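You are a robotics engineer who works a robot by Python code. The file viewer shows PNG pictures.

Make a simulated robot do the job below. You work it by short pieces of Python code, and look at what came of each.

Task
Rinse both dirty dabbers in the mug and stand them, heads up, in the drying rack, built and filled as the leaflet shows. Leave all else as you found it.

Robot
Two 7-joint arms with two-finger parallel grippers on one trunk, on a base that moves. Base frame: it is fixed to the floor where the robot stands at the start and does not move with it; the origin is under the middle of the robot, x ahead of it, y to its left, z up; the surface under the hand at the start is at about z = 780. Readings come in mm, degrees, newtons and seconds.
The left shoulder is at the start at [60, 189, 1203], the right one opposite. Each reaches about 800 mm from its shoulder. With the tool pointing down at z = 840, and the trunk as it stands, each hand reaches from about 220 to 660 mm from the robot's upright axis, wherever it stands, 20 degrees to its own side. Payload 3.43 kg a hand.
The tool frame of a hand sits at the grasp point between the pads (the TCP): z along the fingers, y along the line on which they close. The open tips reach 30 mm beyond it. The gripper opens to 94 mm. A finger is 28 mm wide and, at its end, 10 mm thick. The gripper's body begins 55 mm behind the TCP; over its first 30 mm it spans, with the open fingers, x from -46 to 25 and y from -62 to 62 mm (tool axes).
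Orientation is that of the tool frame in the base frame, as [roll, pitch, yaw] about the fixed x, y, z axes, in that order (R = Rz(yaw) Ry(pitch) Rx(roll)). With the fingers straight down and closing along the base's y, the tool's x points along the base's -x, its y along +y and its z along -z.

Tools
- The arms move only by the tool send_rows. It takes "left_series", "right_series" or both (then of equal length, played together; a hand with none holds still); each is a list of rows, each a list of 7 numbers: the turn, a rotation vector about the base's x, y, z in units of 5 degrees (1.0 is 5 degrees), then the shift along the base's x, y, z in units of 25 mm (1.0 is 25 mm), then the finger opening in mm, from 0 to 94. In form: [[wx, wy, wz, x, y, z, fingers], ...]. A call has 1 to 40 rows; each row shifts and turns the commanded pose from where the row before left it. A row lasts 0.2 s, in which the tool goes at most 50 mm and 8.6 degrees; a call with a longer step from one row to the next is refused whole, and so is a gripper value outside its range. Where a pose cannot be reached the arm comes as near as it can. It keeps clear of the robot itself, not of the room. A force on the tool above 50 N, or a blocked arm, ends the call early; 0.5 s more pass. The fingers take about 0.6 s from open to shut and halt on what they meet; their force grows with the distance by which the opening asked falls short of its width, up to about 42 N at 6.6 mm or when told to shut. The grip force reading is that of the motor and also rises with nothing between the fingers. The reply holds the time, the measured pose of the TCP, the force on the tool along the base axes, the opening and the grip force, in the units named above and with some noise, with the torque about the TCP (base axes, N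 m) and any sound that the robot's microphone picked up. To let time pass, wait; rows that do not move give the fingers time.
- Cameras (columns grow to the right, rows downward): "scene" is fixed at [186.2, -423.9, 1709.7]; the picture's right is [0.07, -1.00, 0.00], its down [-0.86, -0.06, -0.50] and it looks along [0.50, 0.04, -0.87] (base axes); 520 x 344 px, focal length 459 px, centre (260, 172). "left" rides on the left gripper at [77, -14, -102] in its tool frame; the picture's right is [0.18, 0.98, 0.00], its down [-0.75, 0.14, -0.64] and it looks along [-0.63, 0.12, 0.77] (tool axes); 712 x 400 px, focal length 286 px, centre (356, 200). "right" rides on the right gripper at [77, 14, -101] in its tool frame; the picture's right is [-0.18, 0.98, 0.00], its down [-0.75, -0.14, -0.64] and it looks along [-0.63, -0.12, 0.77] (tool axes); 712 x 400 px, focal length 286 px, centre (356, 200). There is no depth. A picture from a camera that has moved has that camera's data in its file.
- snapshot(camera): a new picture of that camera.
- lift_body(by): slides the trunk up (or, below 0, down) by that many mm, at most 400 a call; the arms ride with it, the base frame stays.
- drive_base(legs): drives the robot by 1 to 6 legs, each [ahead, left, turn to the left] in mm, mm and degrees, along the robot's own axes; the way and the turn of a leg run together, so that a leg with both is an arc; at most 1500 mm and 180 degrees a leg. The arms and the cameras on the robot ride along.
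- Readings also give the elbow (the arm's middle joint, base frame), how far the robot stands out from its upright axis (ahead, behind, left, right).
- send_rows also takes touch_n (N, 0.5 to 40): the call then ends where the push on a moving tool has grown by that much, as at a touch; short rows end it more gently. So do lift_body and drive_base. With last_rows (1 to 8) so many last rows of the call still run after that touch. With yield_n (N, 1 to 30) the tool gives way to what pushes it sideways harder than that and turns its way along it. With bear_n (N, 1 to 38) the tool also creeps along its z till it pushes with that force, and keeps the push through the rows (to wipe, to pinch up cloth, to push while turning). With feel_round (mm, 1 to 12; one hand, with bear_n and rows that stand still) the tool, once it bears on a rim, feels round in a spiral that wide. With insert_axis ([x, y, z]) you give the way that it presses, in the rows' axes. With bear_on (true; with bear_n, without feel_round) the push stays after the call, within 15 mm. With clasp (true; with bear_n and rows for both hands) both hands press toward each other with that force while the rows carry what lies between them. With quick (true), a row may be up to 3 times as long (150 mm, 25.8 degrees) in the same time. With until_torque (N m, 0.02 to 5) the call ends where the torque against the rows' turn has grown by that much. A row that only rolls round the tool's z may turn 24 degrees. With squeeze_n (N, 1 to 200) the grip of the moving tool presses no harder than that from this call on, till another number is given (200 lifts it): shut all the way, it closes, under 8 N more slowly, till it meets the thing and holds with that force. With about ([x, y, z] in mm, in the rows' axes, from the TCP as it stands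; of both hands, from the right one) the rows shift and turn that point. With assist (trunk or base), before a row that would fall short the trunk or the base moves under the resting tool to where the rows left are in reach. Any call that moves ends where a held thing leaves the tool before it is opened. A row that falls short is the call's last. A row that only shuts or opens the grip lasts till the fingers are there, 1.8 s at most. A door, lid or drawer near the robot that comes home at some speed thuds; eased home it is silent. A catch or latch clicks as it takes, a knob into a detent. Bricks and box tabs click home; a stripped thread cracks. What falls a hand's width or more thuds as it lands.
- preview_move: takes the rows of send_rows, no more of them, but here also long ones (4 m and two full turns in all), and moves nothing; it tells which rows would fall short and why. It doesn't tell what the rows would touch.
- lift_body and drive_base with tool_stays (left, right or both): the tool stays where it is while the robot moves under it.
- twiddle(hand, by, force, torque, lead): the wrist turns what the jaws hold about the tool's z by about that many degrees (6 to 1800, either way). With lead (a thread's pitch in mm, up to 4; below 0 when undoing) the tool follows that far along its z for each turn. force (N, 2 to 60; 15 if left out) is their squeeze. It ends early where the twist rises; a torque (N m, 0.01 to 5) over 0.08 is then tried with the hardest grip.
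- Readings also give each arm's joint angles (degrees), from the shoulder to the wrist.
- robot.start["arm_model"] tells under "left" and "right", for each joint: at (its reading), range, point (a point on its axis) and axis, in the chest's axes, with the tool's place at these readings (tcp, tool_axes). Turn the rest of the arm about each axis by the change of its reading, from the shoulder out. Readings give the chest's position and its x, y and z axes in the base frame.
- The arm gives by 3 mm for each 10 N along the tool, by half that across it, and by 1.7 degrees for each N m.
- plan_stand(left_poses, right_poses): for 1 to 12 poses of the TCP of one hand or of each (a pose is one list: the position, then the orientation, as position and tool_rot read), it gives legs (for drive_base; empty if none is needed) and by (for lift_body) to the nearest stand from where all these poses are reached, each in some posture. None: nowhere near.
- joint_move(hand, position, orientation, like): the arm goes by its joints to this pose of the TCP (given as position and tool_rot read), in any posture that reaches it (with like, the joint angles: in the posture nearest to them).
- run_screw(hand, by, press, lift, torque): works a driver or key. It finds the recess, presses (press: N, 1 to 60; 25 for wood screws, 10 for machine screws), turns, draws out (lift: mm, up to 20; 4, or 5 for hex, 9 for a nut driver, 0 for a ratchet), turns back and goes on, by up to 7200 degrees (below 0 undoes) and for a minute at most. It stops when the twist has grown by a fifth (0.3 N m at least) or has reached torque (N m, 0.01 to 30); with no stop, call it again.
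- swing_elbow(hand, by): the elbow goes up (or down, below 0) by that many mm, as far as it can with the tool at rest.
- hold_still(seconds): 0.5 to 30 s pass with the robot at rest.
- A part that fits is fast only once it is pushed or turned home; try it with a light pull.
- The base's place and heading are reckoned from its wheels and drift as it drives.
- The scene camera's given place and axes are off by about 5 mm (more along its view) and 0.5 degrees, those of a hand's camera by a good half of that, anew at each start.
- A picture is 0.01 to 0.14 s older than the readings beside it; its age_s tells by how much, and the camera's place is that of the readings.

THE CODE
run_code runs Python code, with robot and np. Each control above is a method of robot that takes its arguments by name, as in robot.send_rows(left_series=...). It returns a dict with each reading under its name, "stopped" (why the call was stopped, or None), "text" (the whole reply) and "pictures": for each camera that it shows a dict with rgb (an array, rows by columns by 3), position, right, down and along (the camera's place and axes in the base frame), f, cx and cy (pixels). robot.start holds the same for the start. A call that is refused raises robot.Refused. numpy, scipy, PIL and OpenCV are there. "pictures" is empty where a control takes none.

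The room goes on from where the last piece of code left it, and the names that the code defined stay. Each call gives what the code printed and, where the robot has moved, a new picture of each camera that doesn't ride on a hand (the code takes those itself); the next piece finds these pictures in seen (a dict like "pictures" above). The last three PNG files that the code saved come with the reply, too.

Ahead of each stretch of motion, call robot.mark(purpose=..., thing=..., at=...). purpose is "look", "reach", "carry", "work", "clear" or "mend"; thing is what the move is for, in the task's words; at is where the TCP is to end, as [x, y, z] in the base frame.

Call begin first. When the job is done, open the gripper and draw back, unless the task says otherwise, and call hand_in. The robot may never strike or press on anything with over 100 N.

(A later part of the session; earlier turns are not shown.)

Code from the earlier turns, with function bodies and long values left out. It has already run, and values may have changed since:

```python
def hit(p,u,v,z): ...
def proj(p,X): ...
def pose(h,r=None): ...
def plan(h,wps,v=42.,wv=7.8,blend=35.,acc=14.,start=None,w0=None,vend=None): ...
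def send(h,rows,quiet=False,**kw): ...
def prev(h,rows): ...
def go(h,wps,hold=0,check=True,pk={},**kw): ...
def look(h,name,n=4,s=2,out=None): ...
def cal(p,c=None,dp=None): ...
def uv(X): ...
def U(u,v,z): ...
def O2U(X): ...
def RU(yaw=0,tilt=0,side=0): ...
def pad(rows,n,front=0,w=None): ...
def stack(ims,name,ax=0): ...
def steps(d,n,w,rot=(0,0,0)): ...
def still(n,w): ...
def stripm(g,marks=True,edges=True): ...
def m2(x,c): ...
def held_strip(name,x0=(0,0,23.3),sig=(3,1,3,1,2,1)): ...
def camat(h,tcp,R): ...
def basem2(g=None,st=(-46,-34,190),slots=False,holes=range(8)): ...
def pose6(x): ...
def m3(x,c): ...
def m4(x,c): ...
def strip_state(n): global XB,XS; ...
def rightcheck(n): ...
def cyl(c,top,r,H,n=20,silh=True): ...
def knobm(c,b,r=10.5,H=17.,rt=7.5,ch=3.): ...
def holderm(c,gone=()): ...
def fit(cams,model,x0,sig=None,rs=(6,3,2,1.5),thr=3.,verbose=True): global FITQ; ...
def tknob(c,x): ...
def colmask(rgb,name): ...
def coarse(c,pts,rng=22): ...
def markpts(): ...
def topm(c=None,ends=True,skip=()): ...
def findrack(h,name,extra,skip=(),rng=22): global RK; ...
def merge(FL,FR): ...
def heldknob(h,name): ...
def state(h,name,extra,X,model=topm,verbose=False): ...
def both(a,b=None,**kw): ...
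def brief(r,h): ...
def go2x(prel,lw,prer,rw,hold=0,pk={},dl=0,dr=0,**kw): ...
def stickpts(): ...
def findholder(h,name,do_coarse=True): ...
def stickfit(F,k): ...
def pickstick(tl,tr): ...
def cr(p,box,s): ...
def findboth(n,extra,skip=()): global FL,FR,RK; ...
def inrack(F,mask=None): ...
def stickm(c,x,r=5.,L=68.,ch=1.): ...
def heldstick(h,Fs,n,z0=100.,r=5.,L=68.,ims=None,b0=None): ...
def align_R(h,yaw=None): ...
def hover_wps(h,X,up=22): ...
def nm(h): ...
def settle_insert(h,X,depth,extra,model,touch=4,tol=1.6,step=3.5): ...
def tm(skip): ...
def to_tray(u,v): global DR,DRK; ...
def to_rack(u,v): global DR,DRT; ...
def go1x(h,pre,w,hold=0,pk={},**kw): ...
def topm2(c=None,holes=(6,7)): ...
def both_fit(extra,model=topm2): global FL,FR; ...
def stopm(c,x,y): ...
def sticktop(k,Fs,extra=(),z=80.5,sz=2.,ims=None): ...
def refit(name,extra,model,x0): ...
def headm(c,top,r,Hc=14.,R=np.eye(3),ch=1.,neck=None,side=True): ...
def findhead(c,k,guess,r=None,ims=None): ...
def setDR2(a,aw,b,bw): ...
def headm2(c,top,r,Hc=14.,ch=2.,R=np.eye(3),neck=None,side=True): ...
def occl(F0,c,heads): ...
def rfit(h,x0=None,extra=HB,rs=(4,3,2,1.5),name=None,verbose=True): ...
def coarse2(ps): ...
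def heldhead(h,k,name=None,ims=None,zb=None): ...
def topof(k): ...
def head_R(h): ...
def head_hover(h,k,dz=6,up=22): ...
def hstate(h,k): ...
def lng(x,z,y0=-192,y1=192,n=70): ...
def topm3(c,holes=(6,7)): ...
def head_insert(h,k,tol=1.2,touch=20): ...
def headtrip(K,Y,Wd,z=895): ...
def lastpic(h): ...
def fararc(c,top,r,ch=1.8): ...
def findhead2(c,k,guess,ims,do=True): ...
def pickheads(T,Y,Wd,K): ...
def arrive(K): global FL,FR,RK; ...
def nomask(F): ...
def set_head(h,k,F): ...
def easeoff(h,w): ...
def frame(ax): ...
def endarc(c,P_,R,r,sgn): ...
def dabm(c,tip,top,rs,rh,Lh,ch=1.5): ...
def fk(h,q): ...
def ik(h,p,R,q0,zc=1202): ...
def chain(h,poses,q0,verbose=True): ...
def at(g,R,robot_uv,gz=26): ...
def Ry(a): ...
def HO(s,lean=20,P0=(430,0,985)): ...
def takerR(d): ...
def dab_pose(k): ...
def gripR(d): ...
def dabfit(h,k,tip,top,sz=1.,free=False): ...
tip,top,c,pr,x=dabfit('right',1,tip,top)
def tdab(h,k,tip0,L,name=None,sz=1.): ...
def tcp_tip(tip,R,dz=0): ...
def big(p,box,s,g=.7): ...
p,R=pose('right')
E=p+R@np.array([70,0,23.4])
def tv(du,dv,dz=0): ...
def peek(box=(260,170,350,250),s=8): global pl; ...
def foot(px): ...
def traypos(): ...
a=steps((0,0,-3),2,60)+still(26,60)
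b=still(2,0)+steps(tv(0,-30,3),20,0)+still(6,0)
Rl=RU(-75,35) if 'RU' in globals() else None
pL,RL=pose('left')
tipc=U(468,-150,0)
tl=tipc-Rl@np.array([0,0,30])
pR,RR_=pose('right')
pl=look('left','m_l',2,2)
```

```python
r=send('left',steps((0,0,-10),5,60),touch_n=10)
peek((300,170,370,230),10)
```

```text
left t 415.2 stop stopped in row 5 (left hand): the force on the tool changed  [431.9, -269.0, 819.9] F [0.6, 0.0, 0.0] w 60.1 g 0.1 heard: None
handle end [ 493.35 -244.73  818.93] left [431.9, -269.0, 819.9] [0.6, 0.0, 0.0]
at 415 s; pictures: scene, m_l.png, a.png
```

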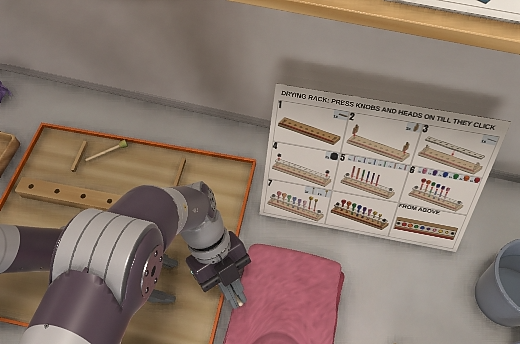

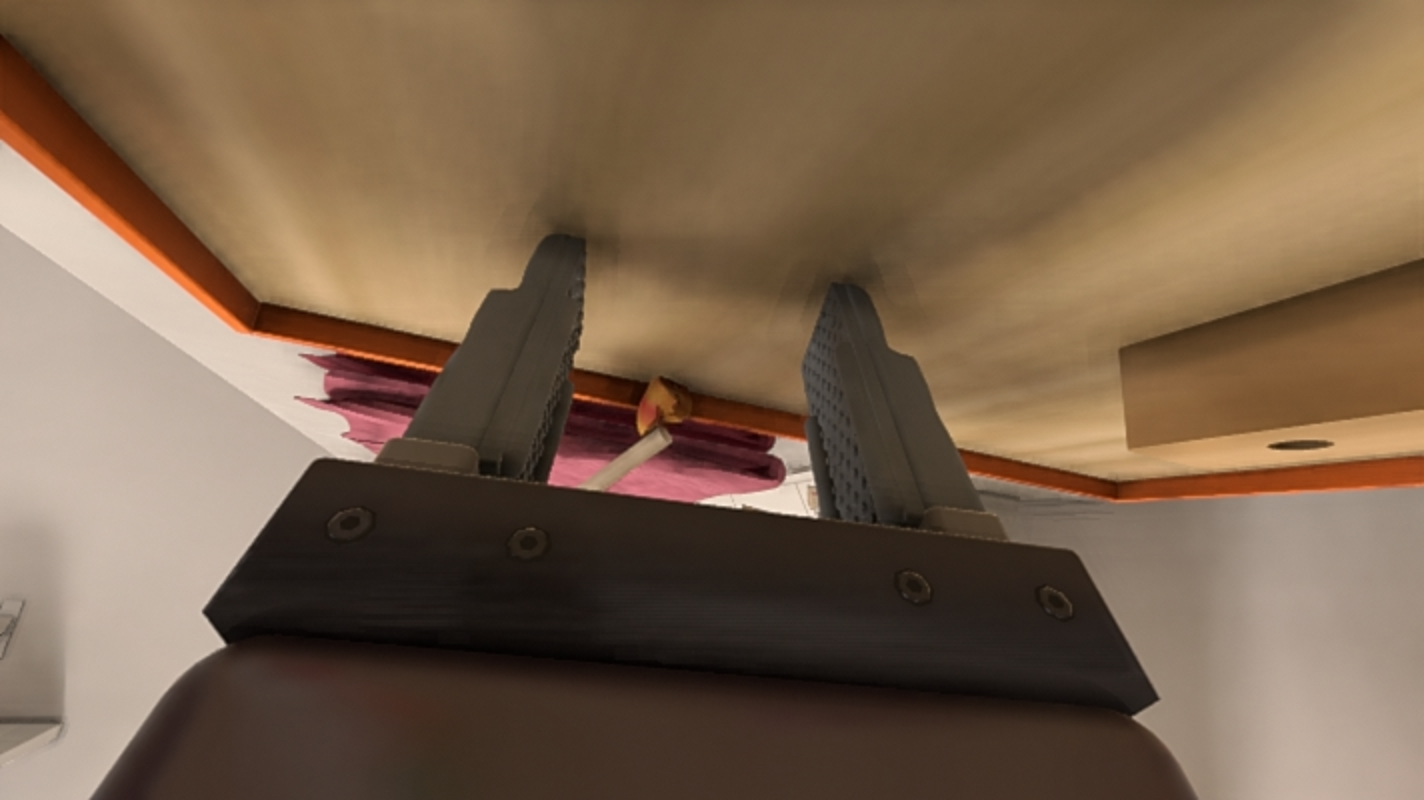

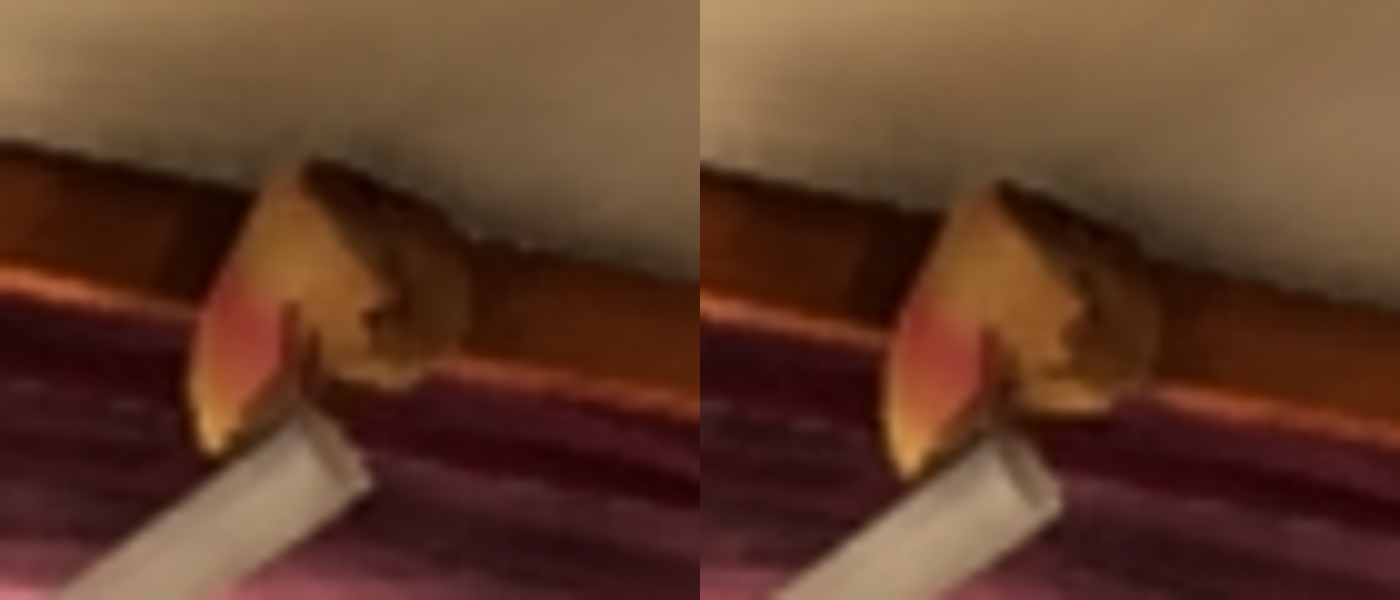

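```python
robot.mark(purpose='mend',thing='big dabber stuck to the tray',at=list(pose('right')[0]+tv(0,-8,16)))
a=steps((0,0,-3.5),2,60)+still(20,60)
b=still(2,0)+steps(tv(0,-8,16),14,0)+still(6,0)
r=both(a,b)
peek((300,170,370,240),10)
```

```text
left t 419.7 stop  [432.0, -269.4, 821.7] F [-1.27, -2.04, 13.11] w 60.2 g 0.3 heard: None
right t 419.7 stop  [392.8, -419.9, 890.1] F [2.02, 4.42, -4.32] w 6.4 g 41.2 heard: None
handle end [ 493.4  -252.57  834.41] left [432.0, -269.4, 821.7] [-1.1, -2.2, 12.2]
at 420 s; pictures: scene, m_l.png, a.png
```

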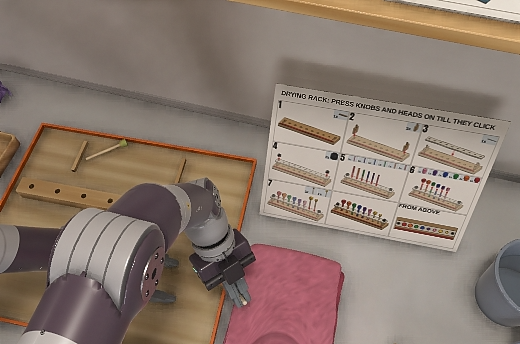

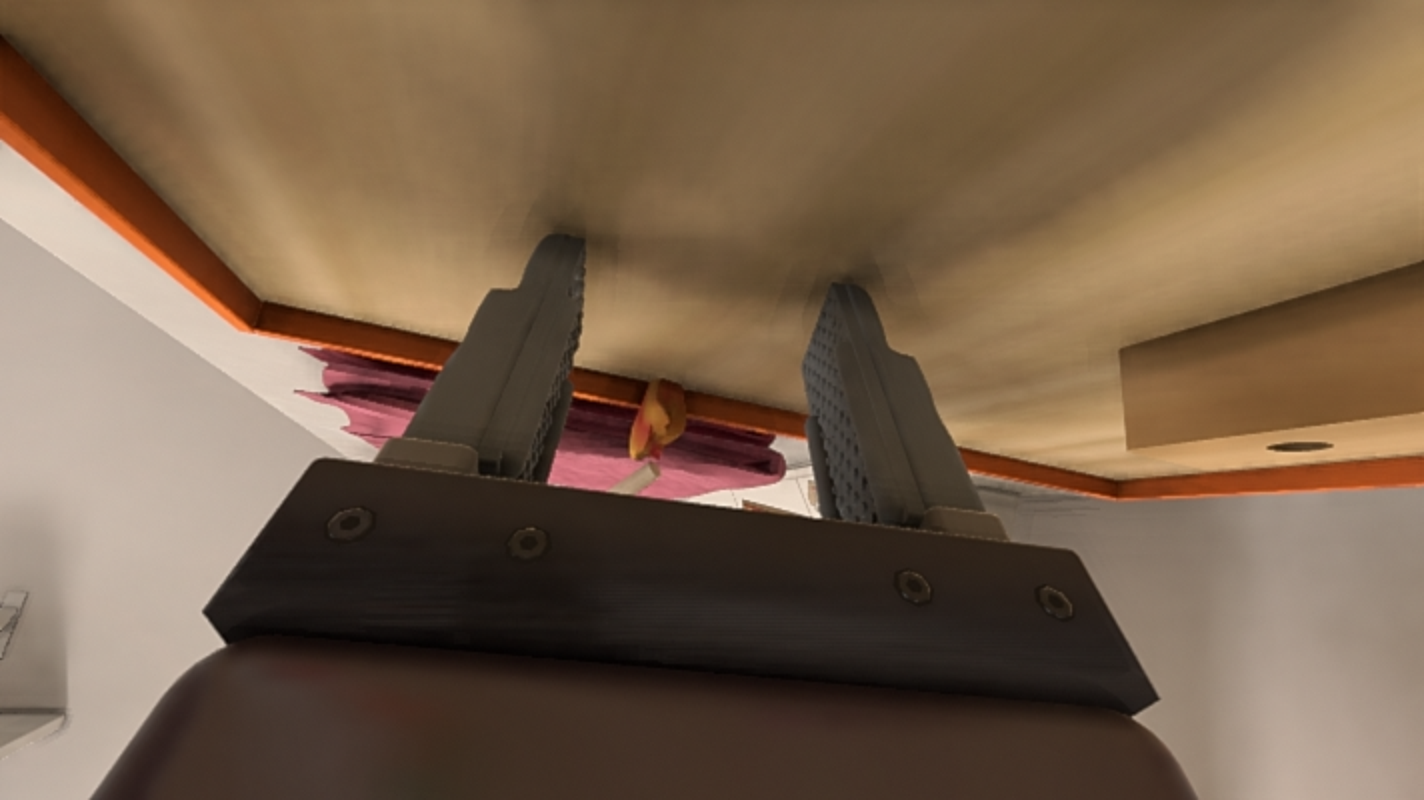

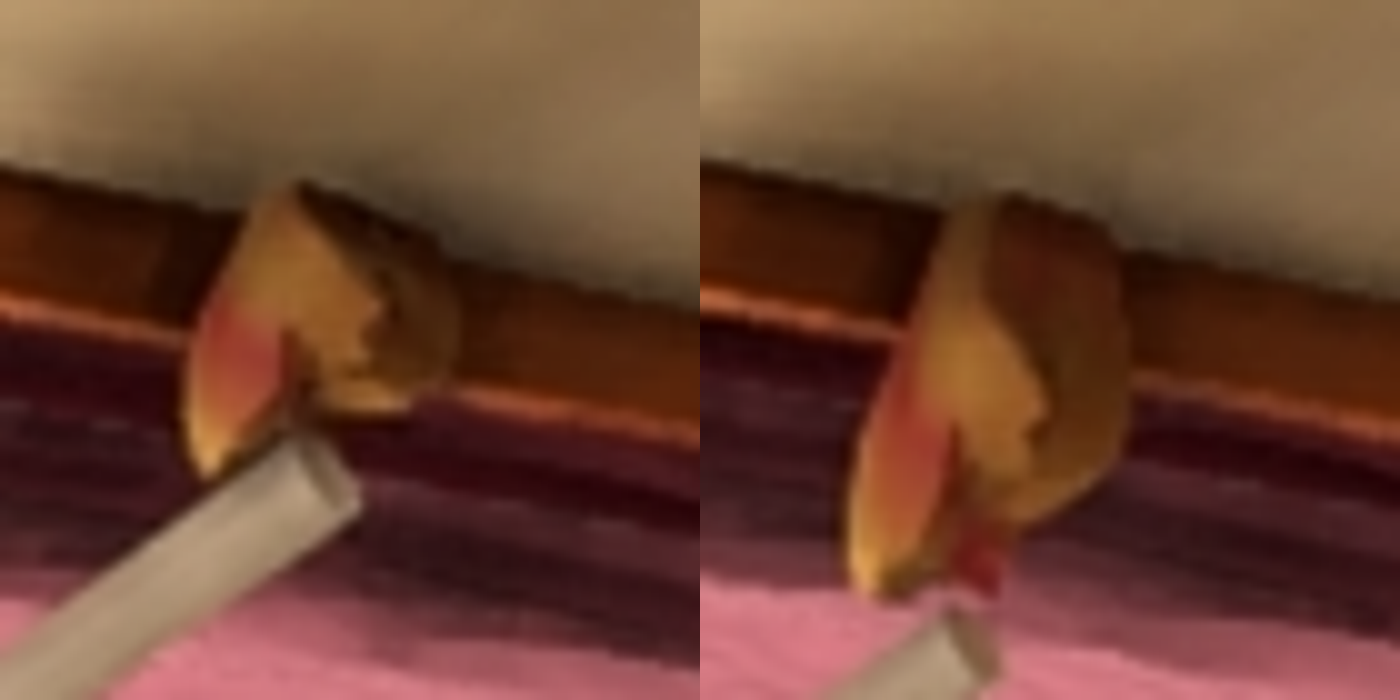

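```python
r=send('right',steps(tv(2,-12,9),14,0)+still(8,0))
peek((300,170,370,250),10)
```

```text
right t 426.8 stop  [391.5, -432.2, 898.2] F [2.12, 4.05, -4.75] w 6.4 g 41.8 heard: None
handle end [ 495.22 -264.87  842.51] left [432.1, -269.5, 820.7] [-1.1, -1.9, 10.1]
at 427 s; pictures: scene, m_l.png, a.png
```

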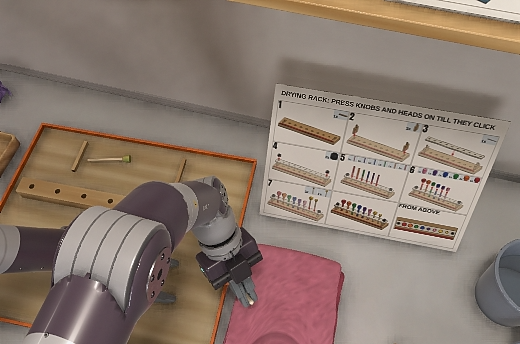

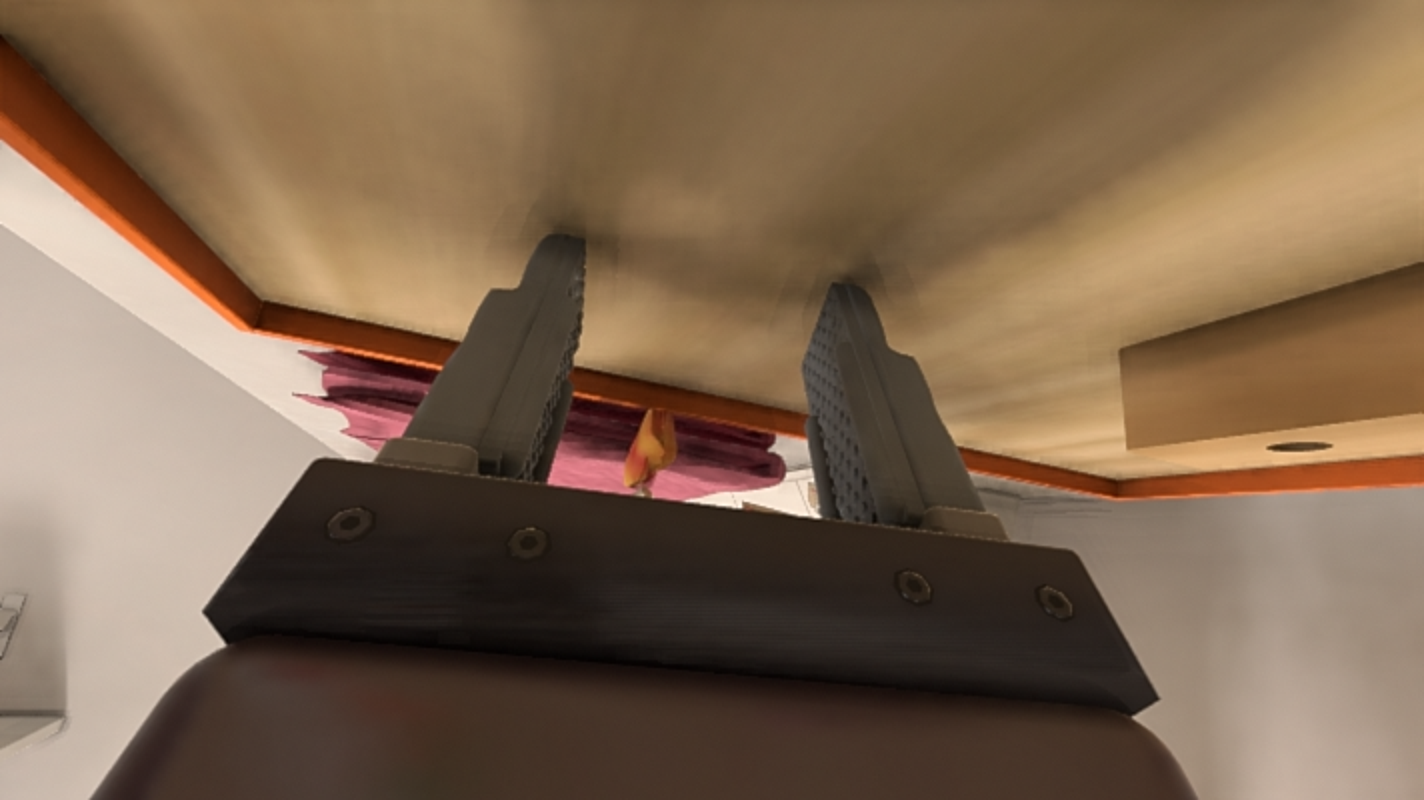

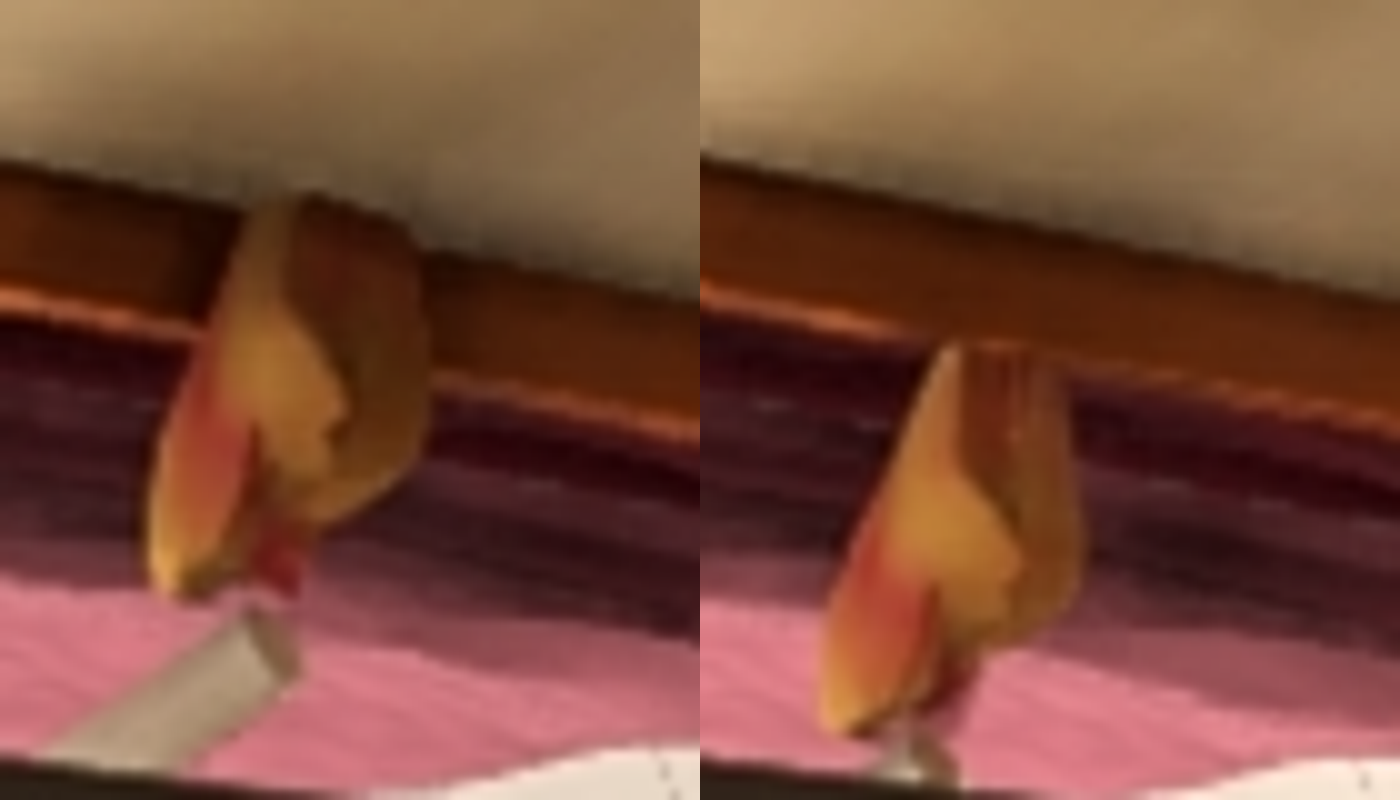

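```python
r=send('right',steps(tv(2,-14,0),14,0)+still(8,0))
peek((300,170,370,250),10)
```

```text
right t 433.9 stop  [389.1, -448.1, 899.7] F [0.47, 1.54, -1.64] w 6.4 g 42.0 heard: None
handle end [ 496.85 -280.67  844.18] left [432.0, -269.4, 820.7] [0.2, -1.5, 10.6]
at 434 s; pictures: scene, m_l.png, a.png
```

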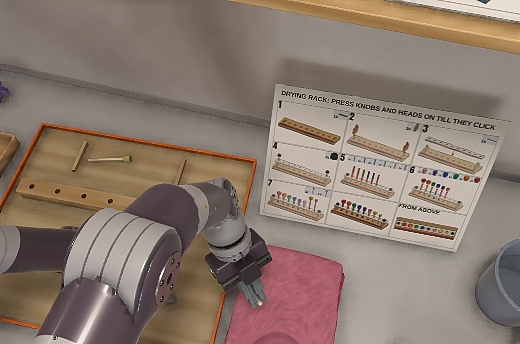

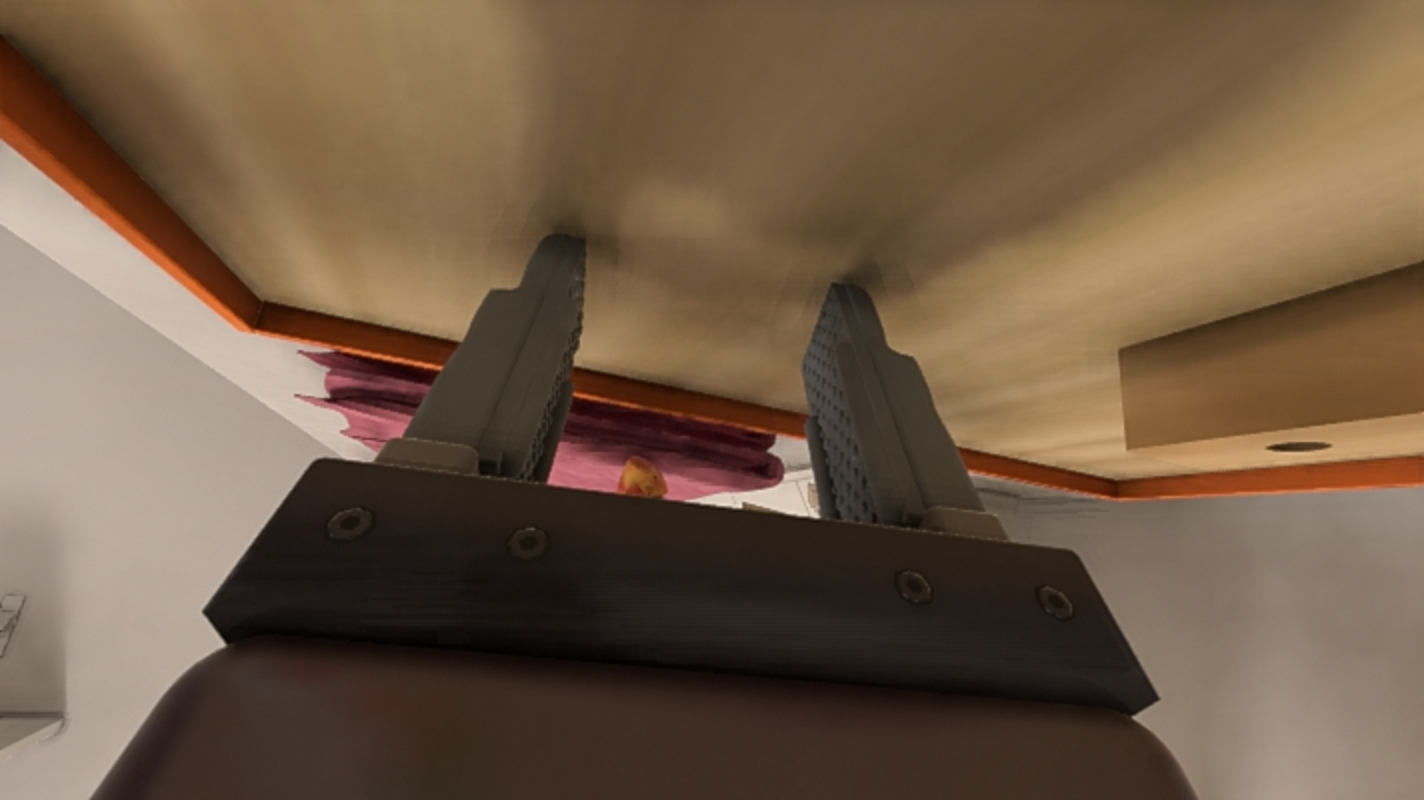

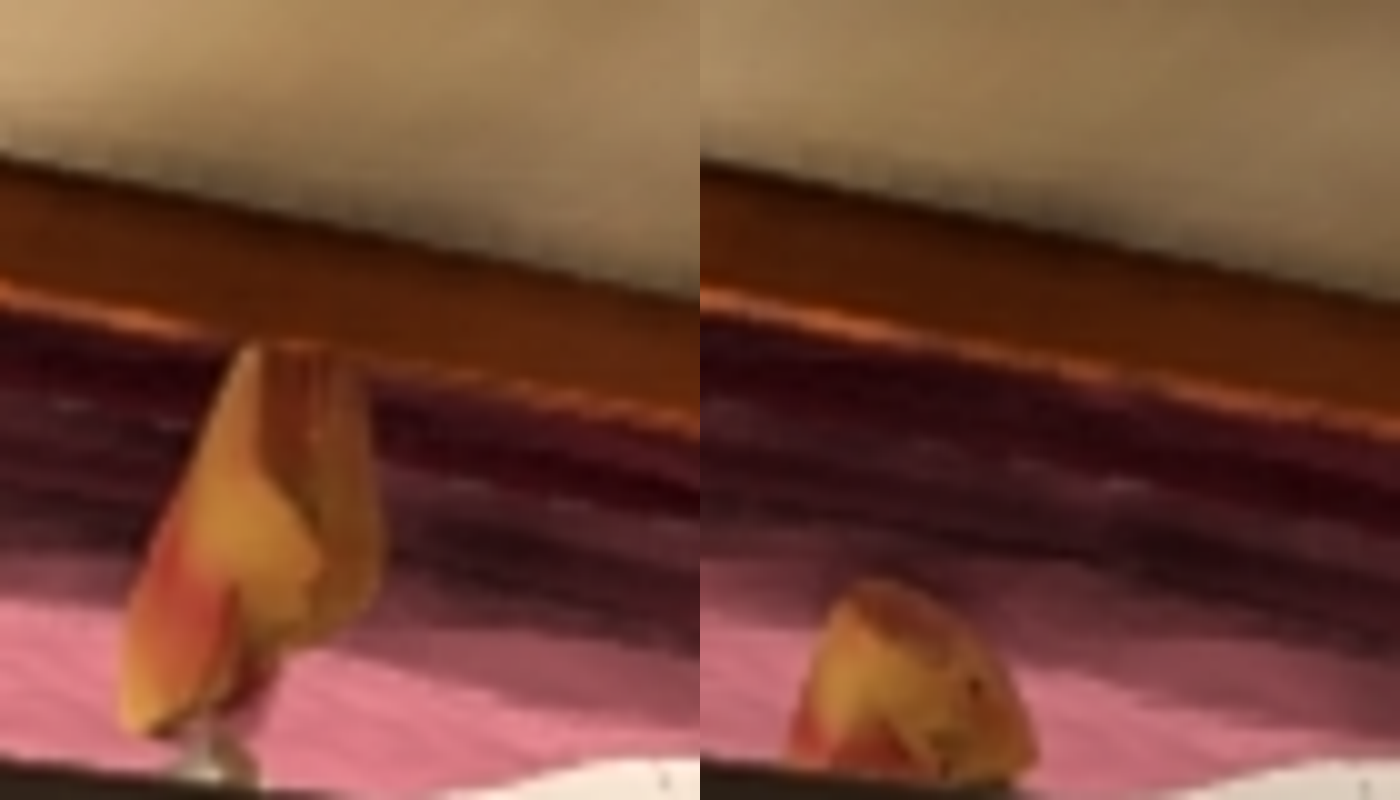

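```python
pr=look('right','m_r',2,2);ps=look('scene','m_s',6,2);p0=pl;pl=look('left','m_l2',2,1,'x.png')
qs=cal(ps)
stack([cr(ps,(25,110,65,140),12),cr(ps,(235,145,275,175),12)],'b.png',1)
stack([cr(p0,(300,215,345,255),10),cr(pl,(300,215,345,255),10)],'a.png',1)
pr=look('right','m_r',2,2)
for px in [(39.5,127),(252.7,177),(42,124),(257,160)]: print(px,uv(hit(qs,*px,803)))
```

```text
(39.5, 127) [738.49 283.35 803.  ]
(252.7, 177) [ 737.59 -244.27  803.  ]
(42, 124) [747.98 281.85 803.  ]
(257, 160) [ 783.15 -242.02  803.  ]
at 434 s; pictures: b.png, a.png, m_r.png
```

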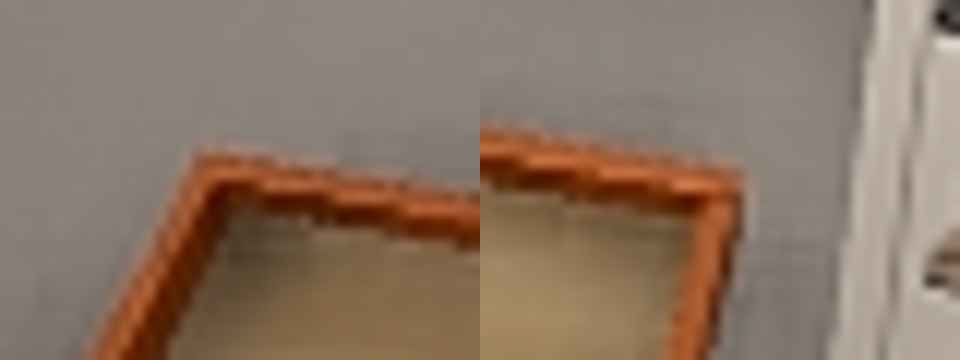

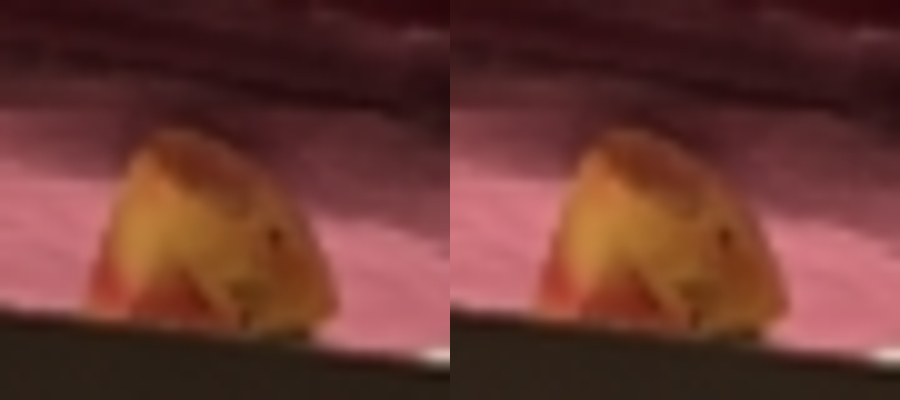

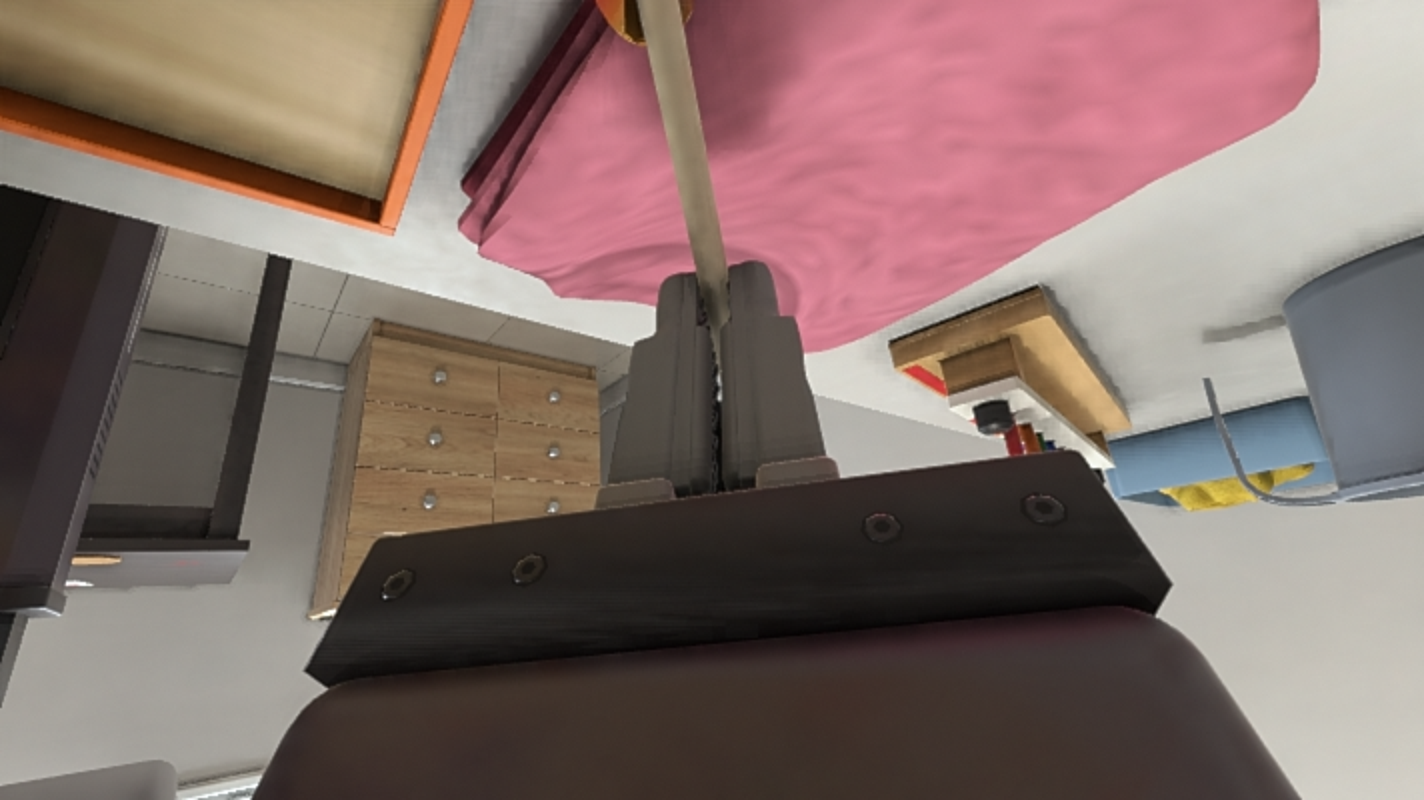

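```python
pL,RL=pose('left')
robot.mark(purpose='mend',thing='tray (slide it back to its place)',at=list(pL+tv(-41,14)))
a=steps((0,0,-1.5),1,60)+steps(tv(-41,14),10,60,(0,0,-3.6))+still(2,60)
b=pad(plan('right',[(pose('right')[0]+[0,0,45],None,0)],v=10),len(a))
r=both(a,b)
ps=look('scene','m_s',6,2);pl=look('left','m_l',2,2)
stack([cr(ps,(25,110,65,140),12),cr(ps,(235,160,275,190),12)],'b.png',1)
```

```text
left t 436.8 stop  [398.2, -247.4, 820.7] F [5.28, -2.58, 13.7] w 59.8 g 0.0 heard: None
right t 436.8 stop  [386.1, -448.0, 943.5] F [0.07, -0.17, -0.28] w 6.4 g 42.0 heard: None
at 437 s; pictures: scene, m_s.png, m_l.png, b.png
```

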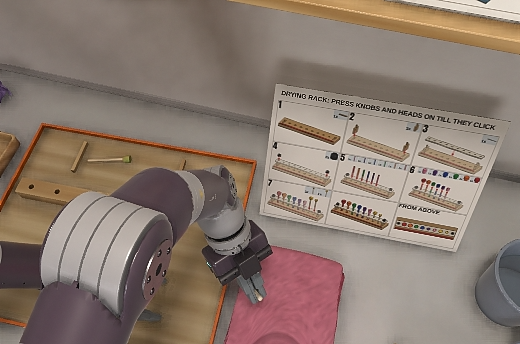

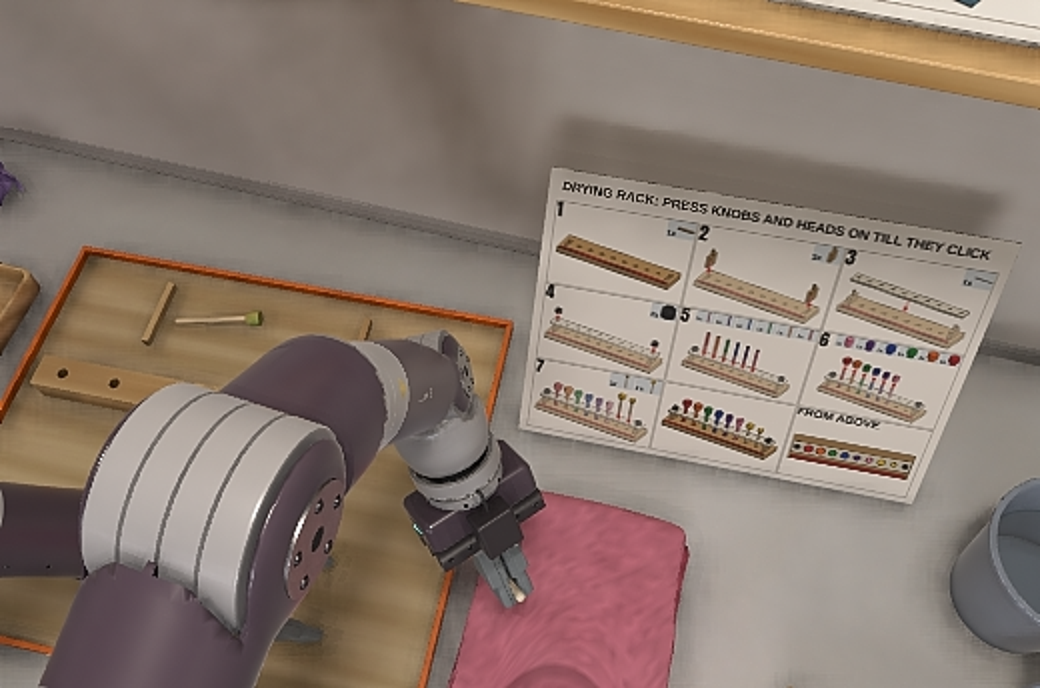

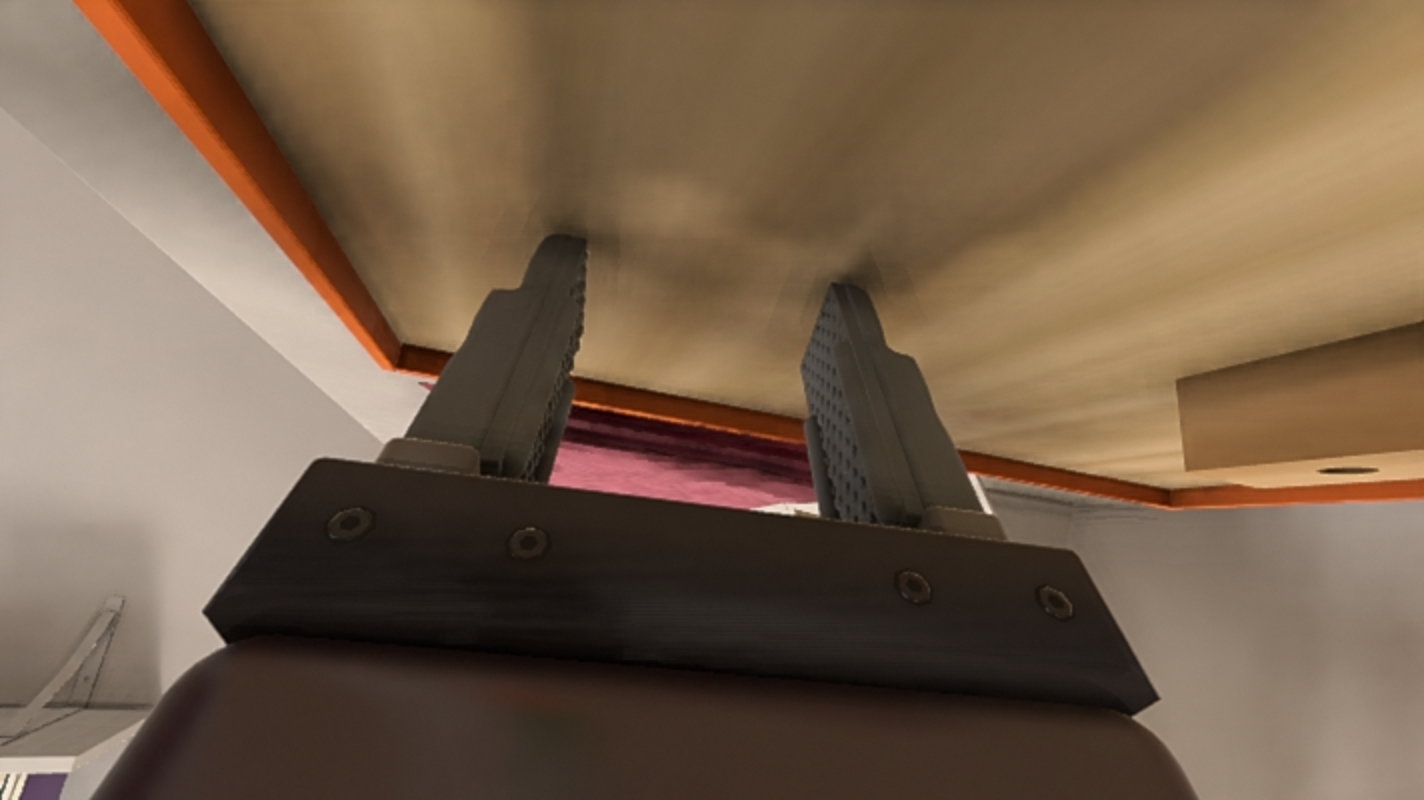

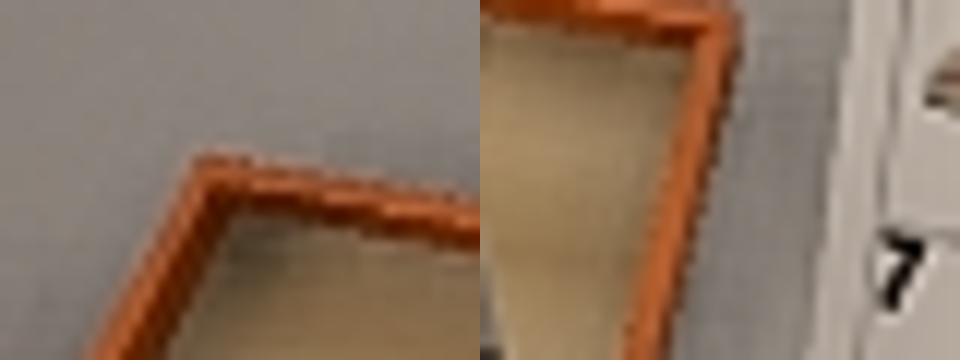

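```python
ql=cal(pl)
for px in [(200,173),(160,115),(130,70),(105,20)]: print(px,O2U(hit(ql,*px,788)))
pL,RL=pose('left');print(O2U(pL), [O2U(pL+RL@np.array([x,y,30])) for x in(10,) for y in(-40,40)])
print(uv(hit(qs,41.2,123,803)),uv(hit(qs,256.6,161,803)))
```

```text
(200, 173) [ 337.08 -264.75  788.  ]
(160, 115) [ 331.51 -165.87  788.  ]
(130, 70) [ 329.87 -129.19  788.  ]
(105, 20) [ 331.46 -102.85  788.  ]
[ 424.69 -120.62  820.7 ] [array([ 387.42, -137.78,  790.42]), array([ 465.71, -121.31,  790.42])]
[750.15 285.12 803.  ] [ 780.33 -241.83  803.  ]
at 437 s; pictures: none, as the robot has not moved
```

```python
robot.mark(purpose='mend',thing='tray (slide it back to its place)',at=list(pL+tv(-92,8,3)))
a=steps((0,0,7.5),1,60)+steps(tv(-48,0),4,60)+steps(tv(-44,8),10,60)+still(2,60)
print(prev('left',a))
r=send('left',a)
ps=look('scene','m_s',6,2);pl=look('left','m_l',2,2)
stack([cr(ps,(25,110,65,140),12),cr(ps,(235,160,275,190),12)],'b.png',1)
```

```text
every row is in reach
left t 440.2 stop  [309.9, -216.4, 824.9] F [4.69, -0.38, 4.04] w 59.5 g 0.1 heard: None
at 440 s; pictures: scene, m_s.png, m_l.png, b.png
```

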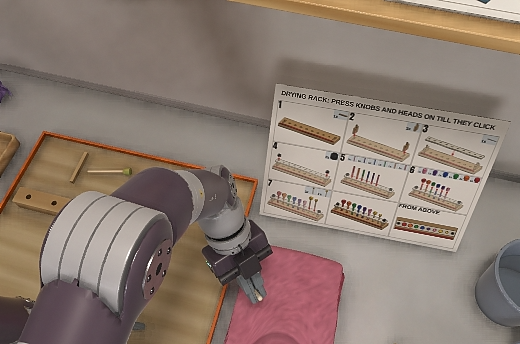

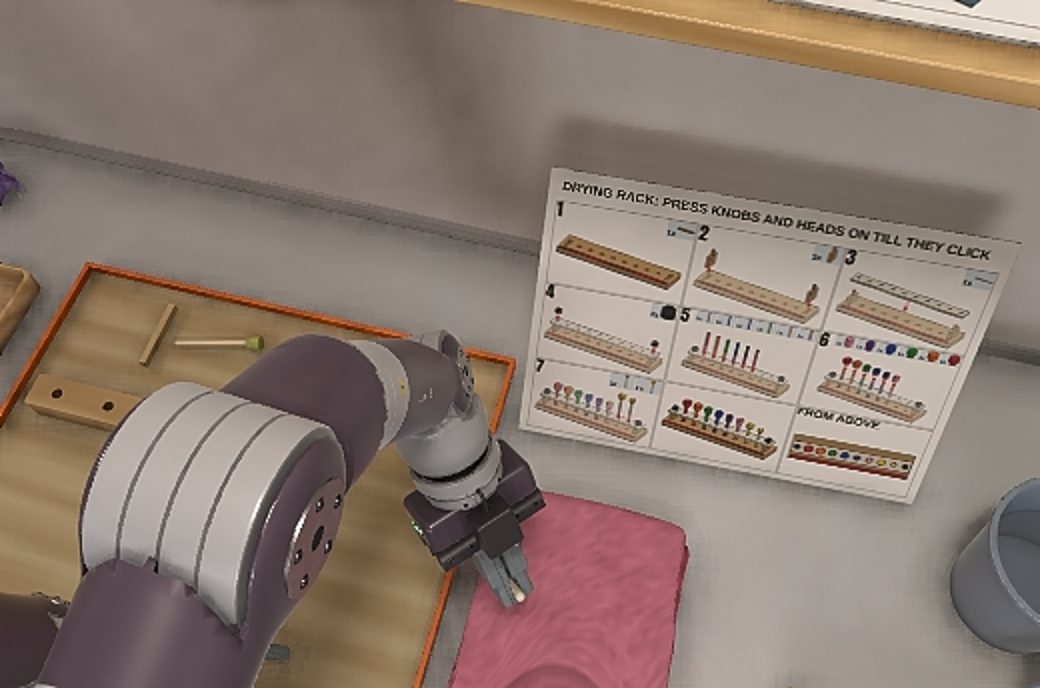

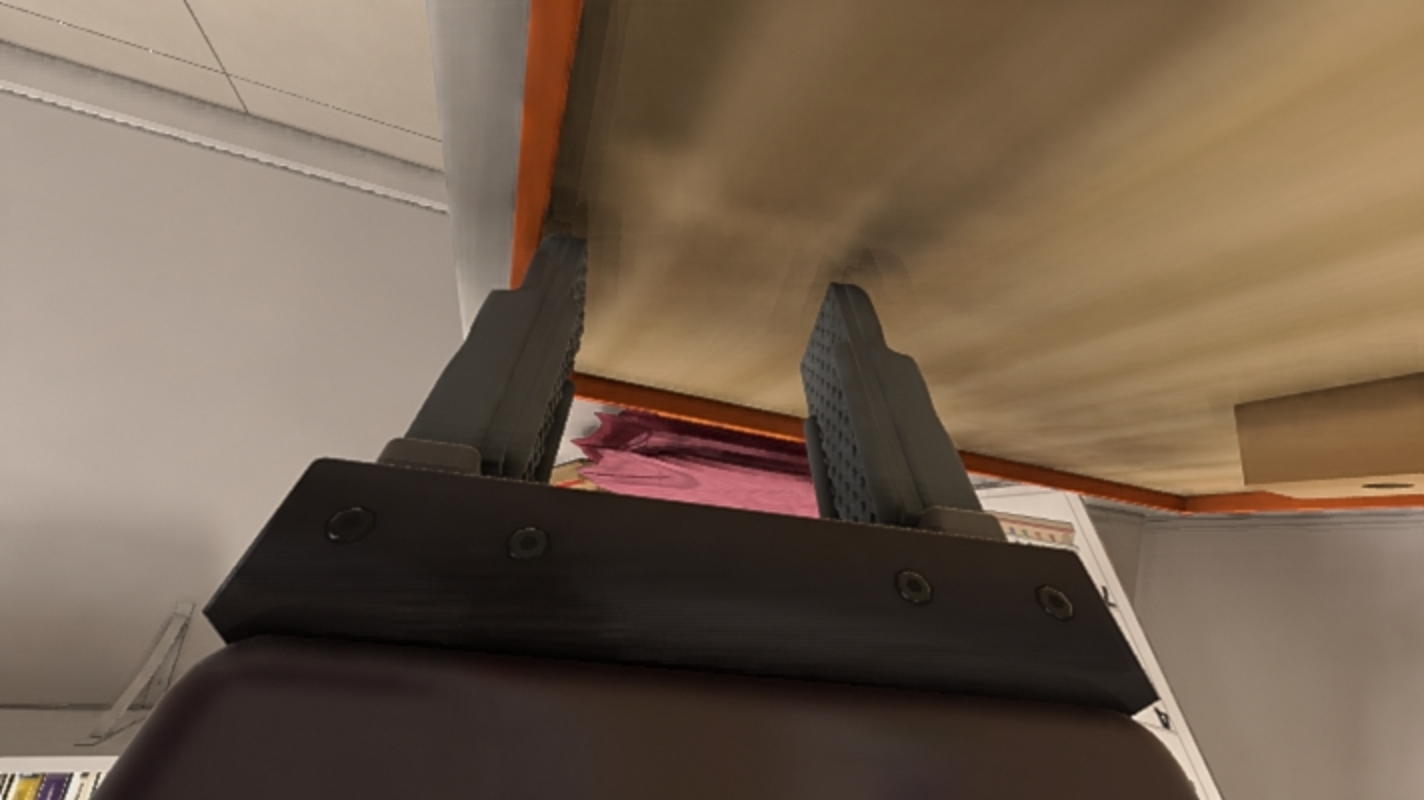

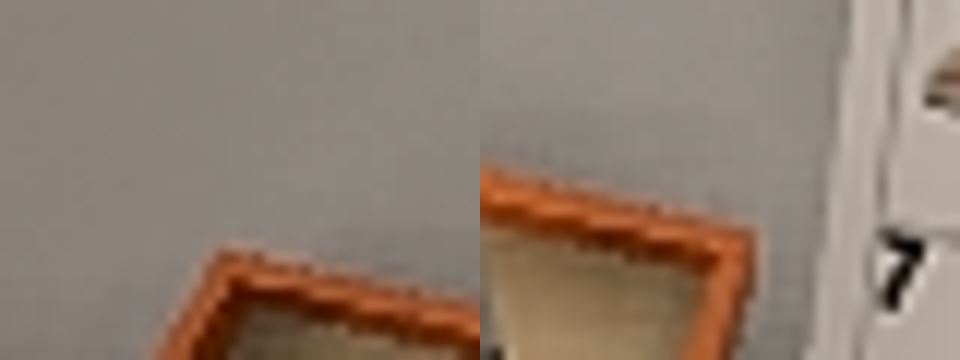

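```python
pL,RL=pose('left')
tl=U(385,-190,925)
robot.mark(purpose='clear',thing='tray',at=list(tl))
r=go('left',[(pL+tv(6,0,30),RL,60),(tl,RU(-42,38),70)],hold=1)
pl=look('left','m_l',4,2)
p,R=pose('right');E=p+R@np.array([70,0,23.4]);c=proj(cal(pl),E);print(c)
stack([cr(pl,(int(c[0])-45,int(c[1])-35,int(c[0])+45,int(c[1])+35),12)[::-1,::-1]],'a.png')
```

```text
Traceback (most recent call last):
  File "code134", line 5, in <module>
    r=go('left',[(pL+tv(6,0,30),RL,60),(tl,RU(-42,38),70)],hold=1)
  File "code7", line 50, in go
    if 'every row is in reach' not in t: raise RuntimeError(t)
                                         ^^^^^^^^^^^^^^^^^^^^^
RuntimeError: left hand would fall short: row 6, 7 (row 6: joint 3, 5 at its end (1 is at the shoulder); short by 5.0 mm and 2.0 degrees; another posture of the arm reaches the last pose; with assist the robot looks for a place from which the rows are in reach)
at 440 s; pictures: scene
```

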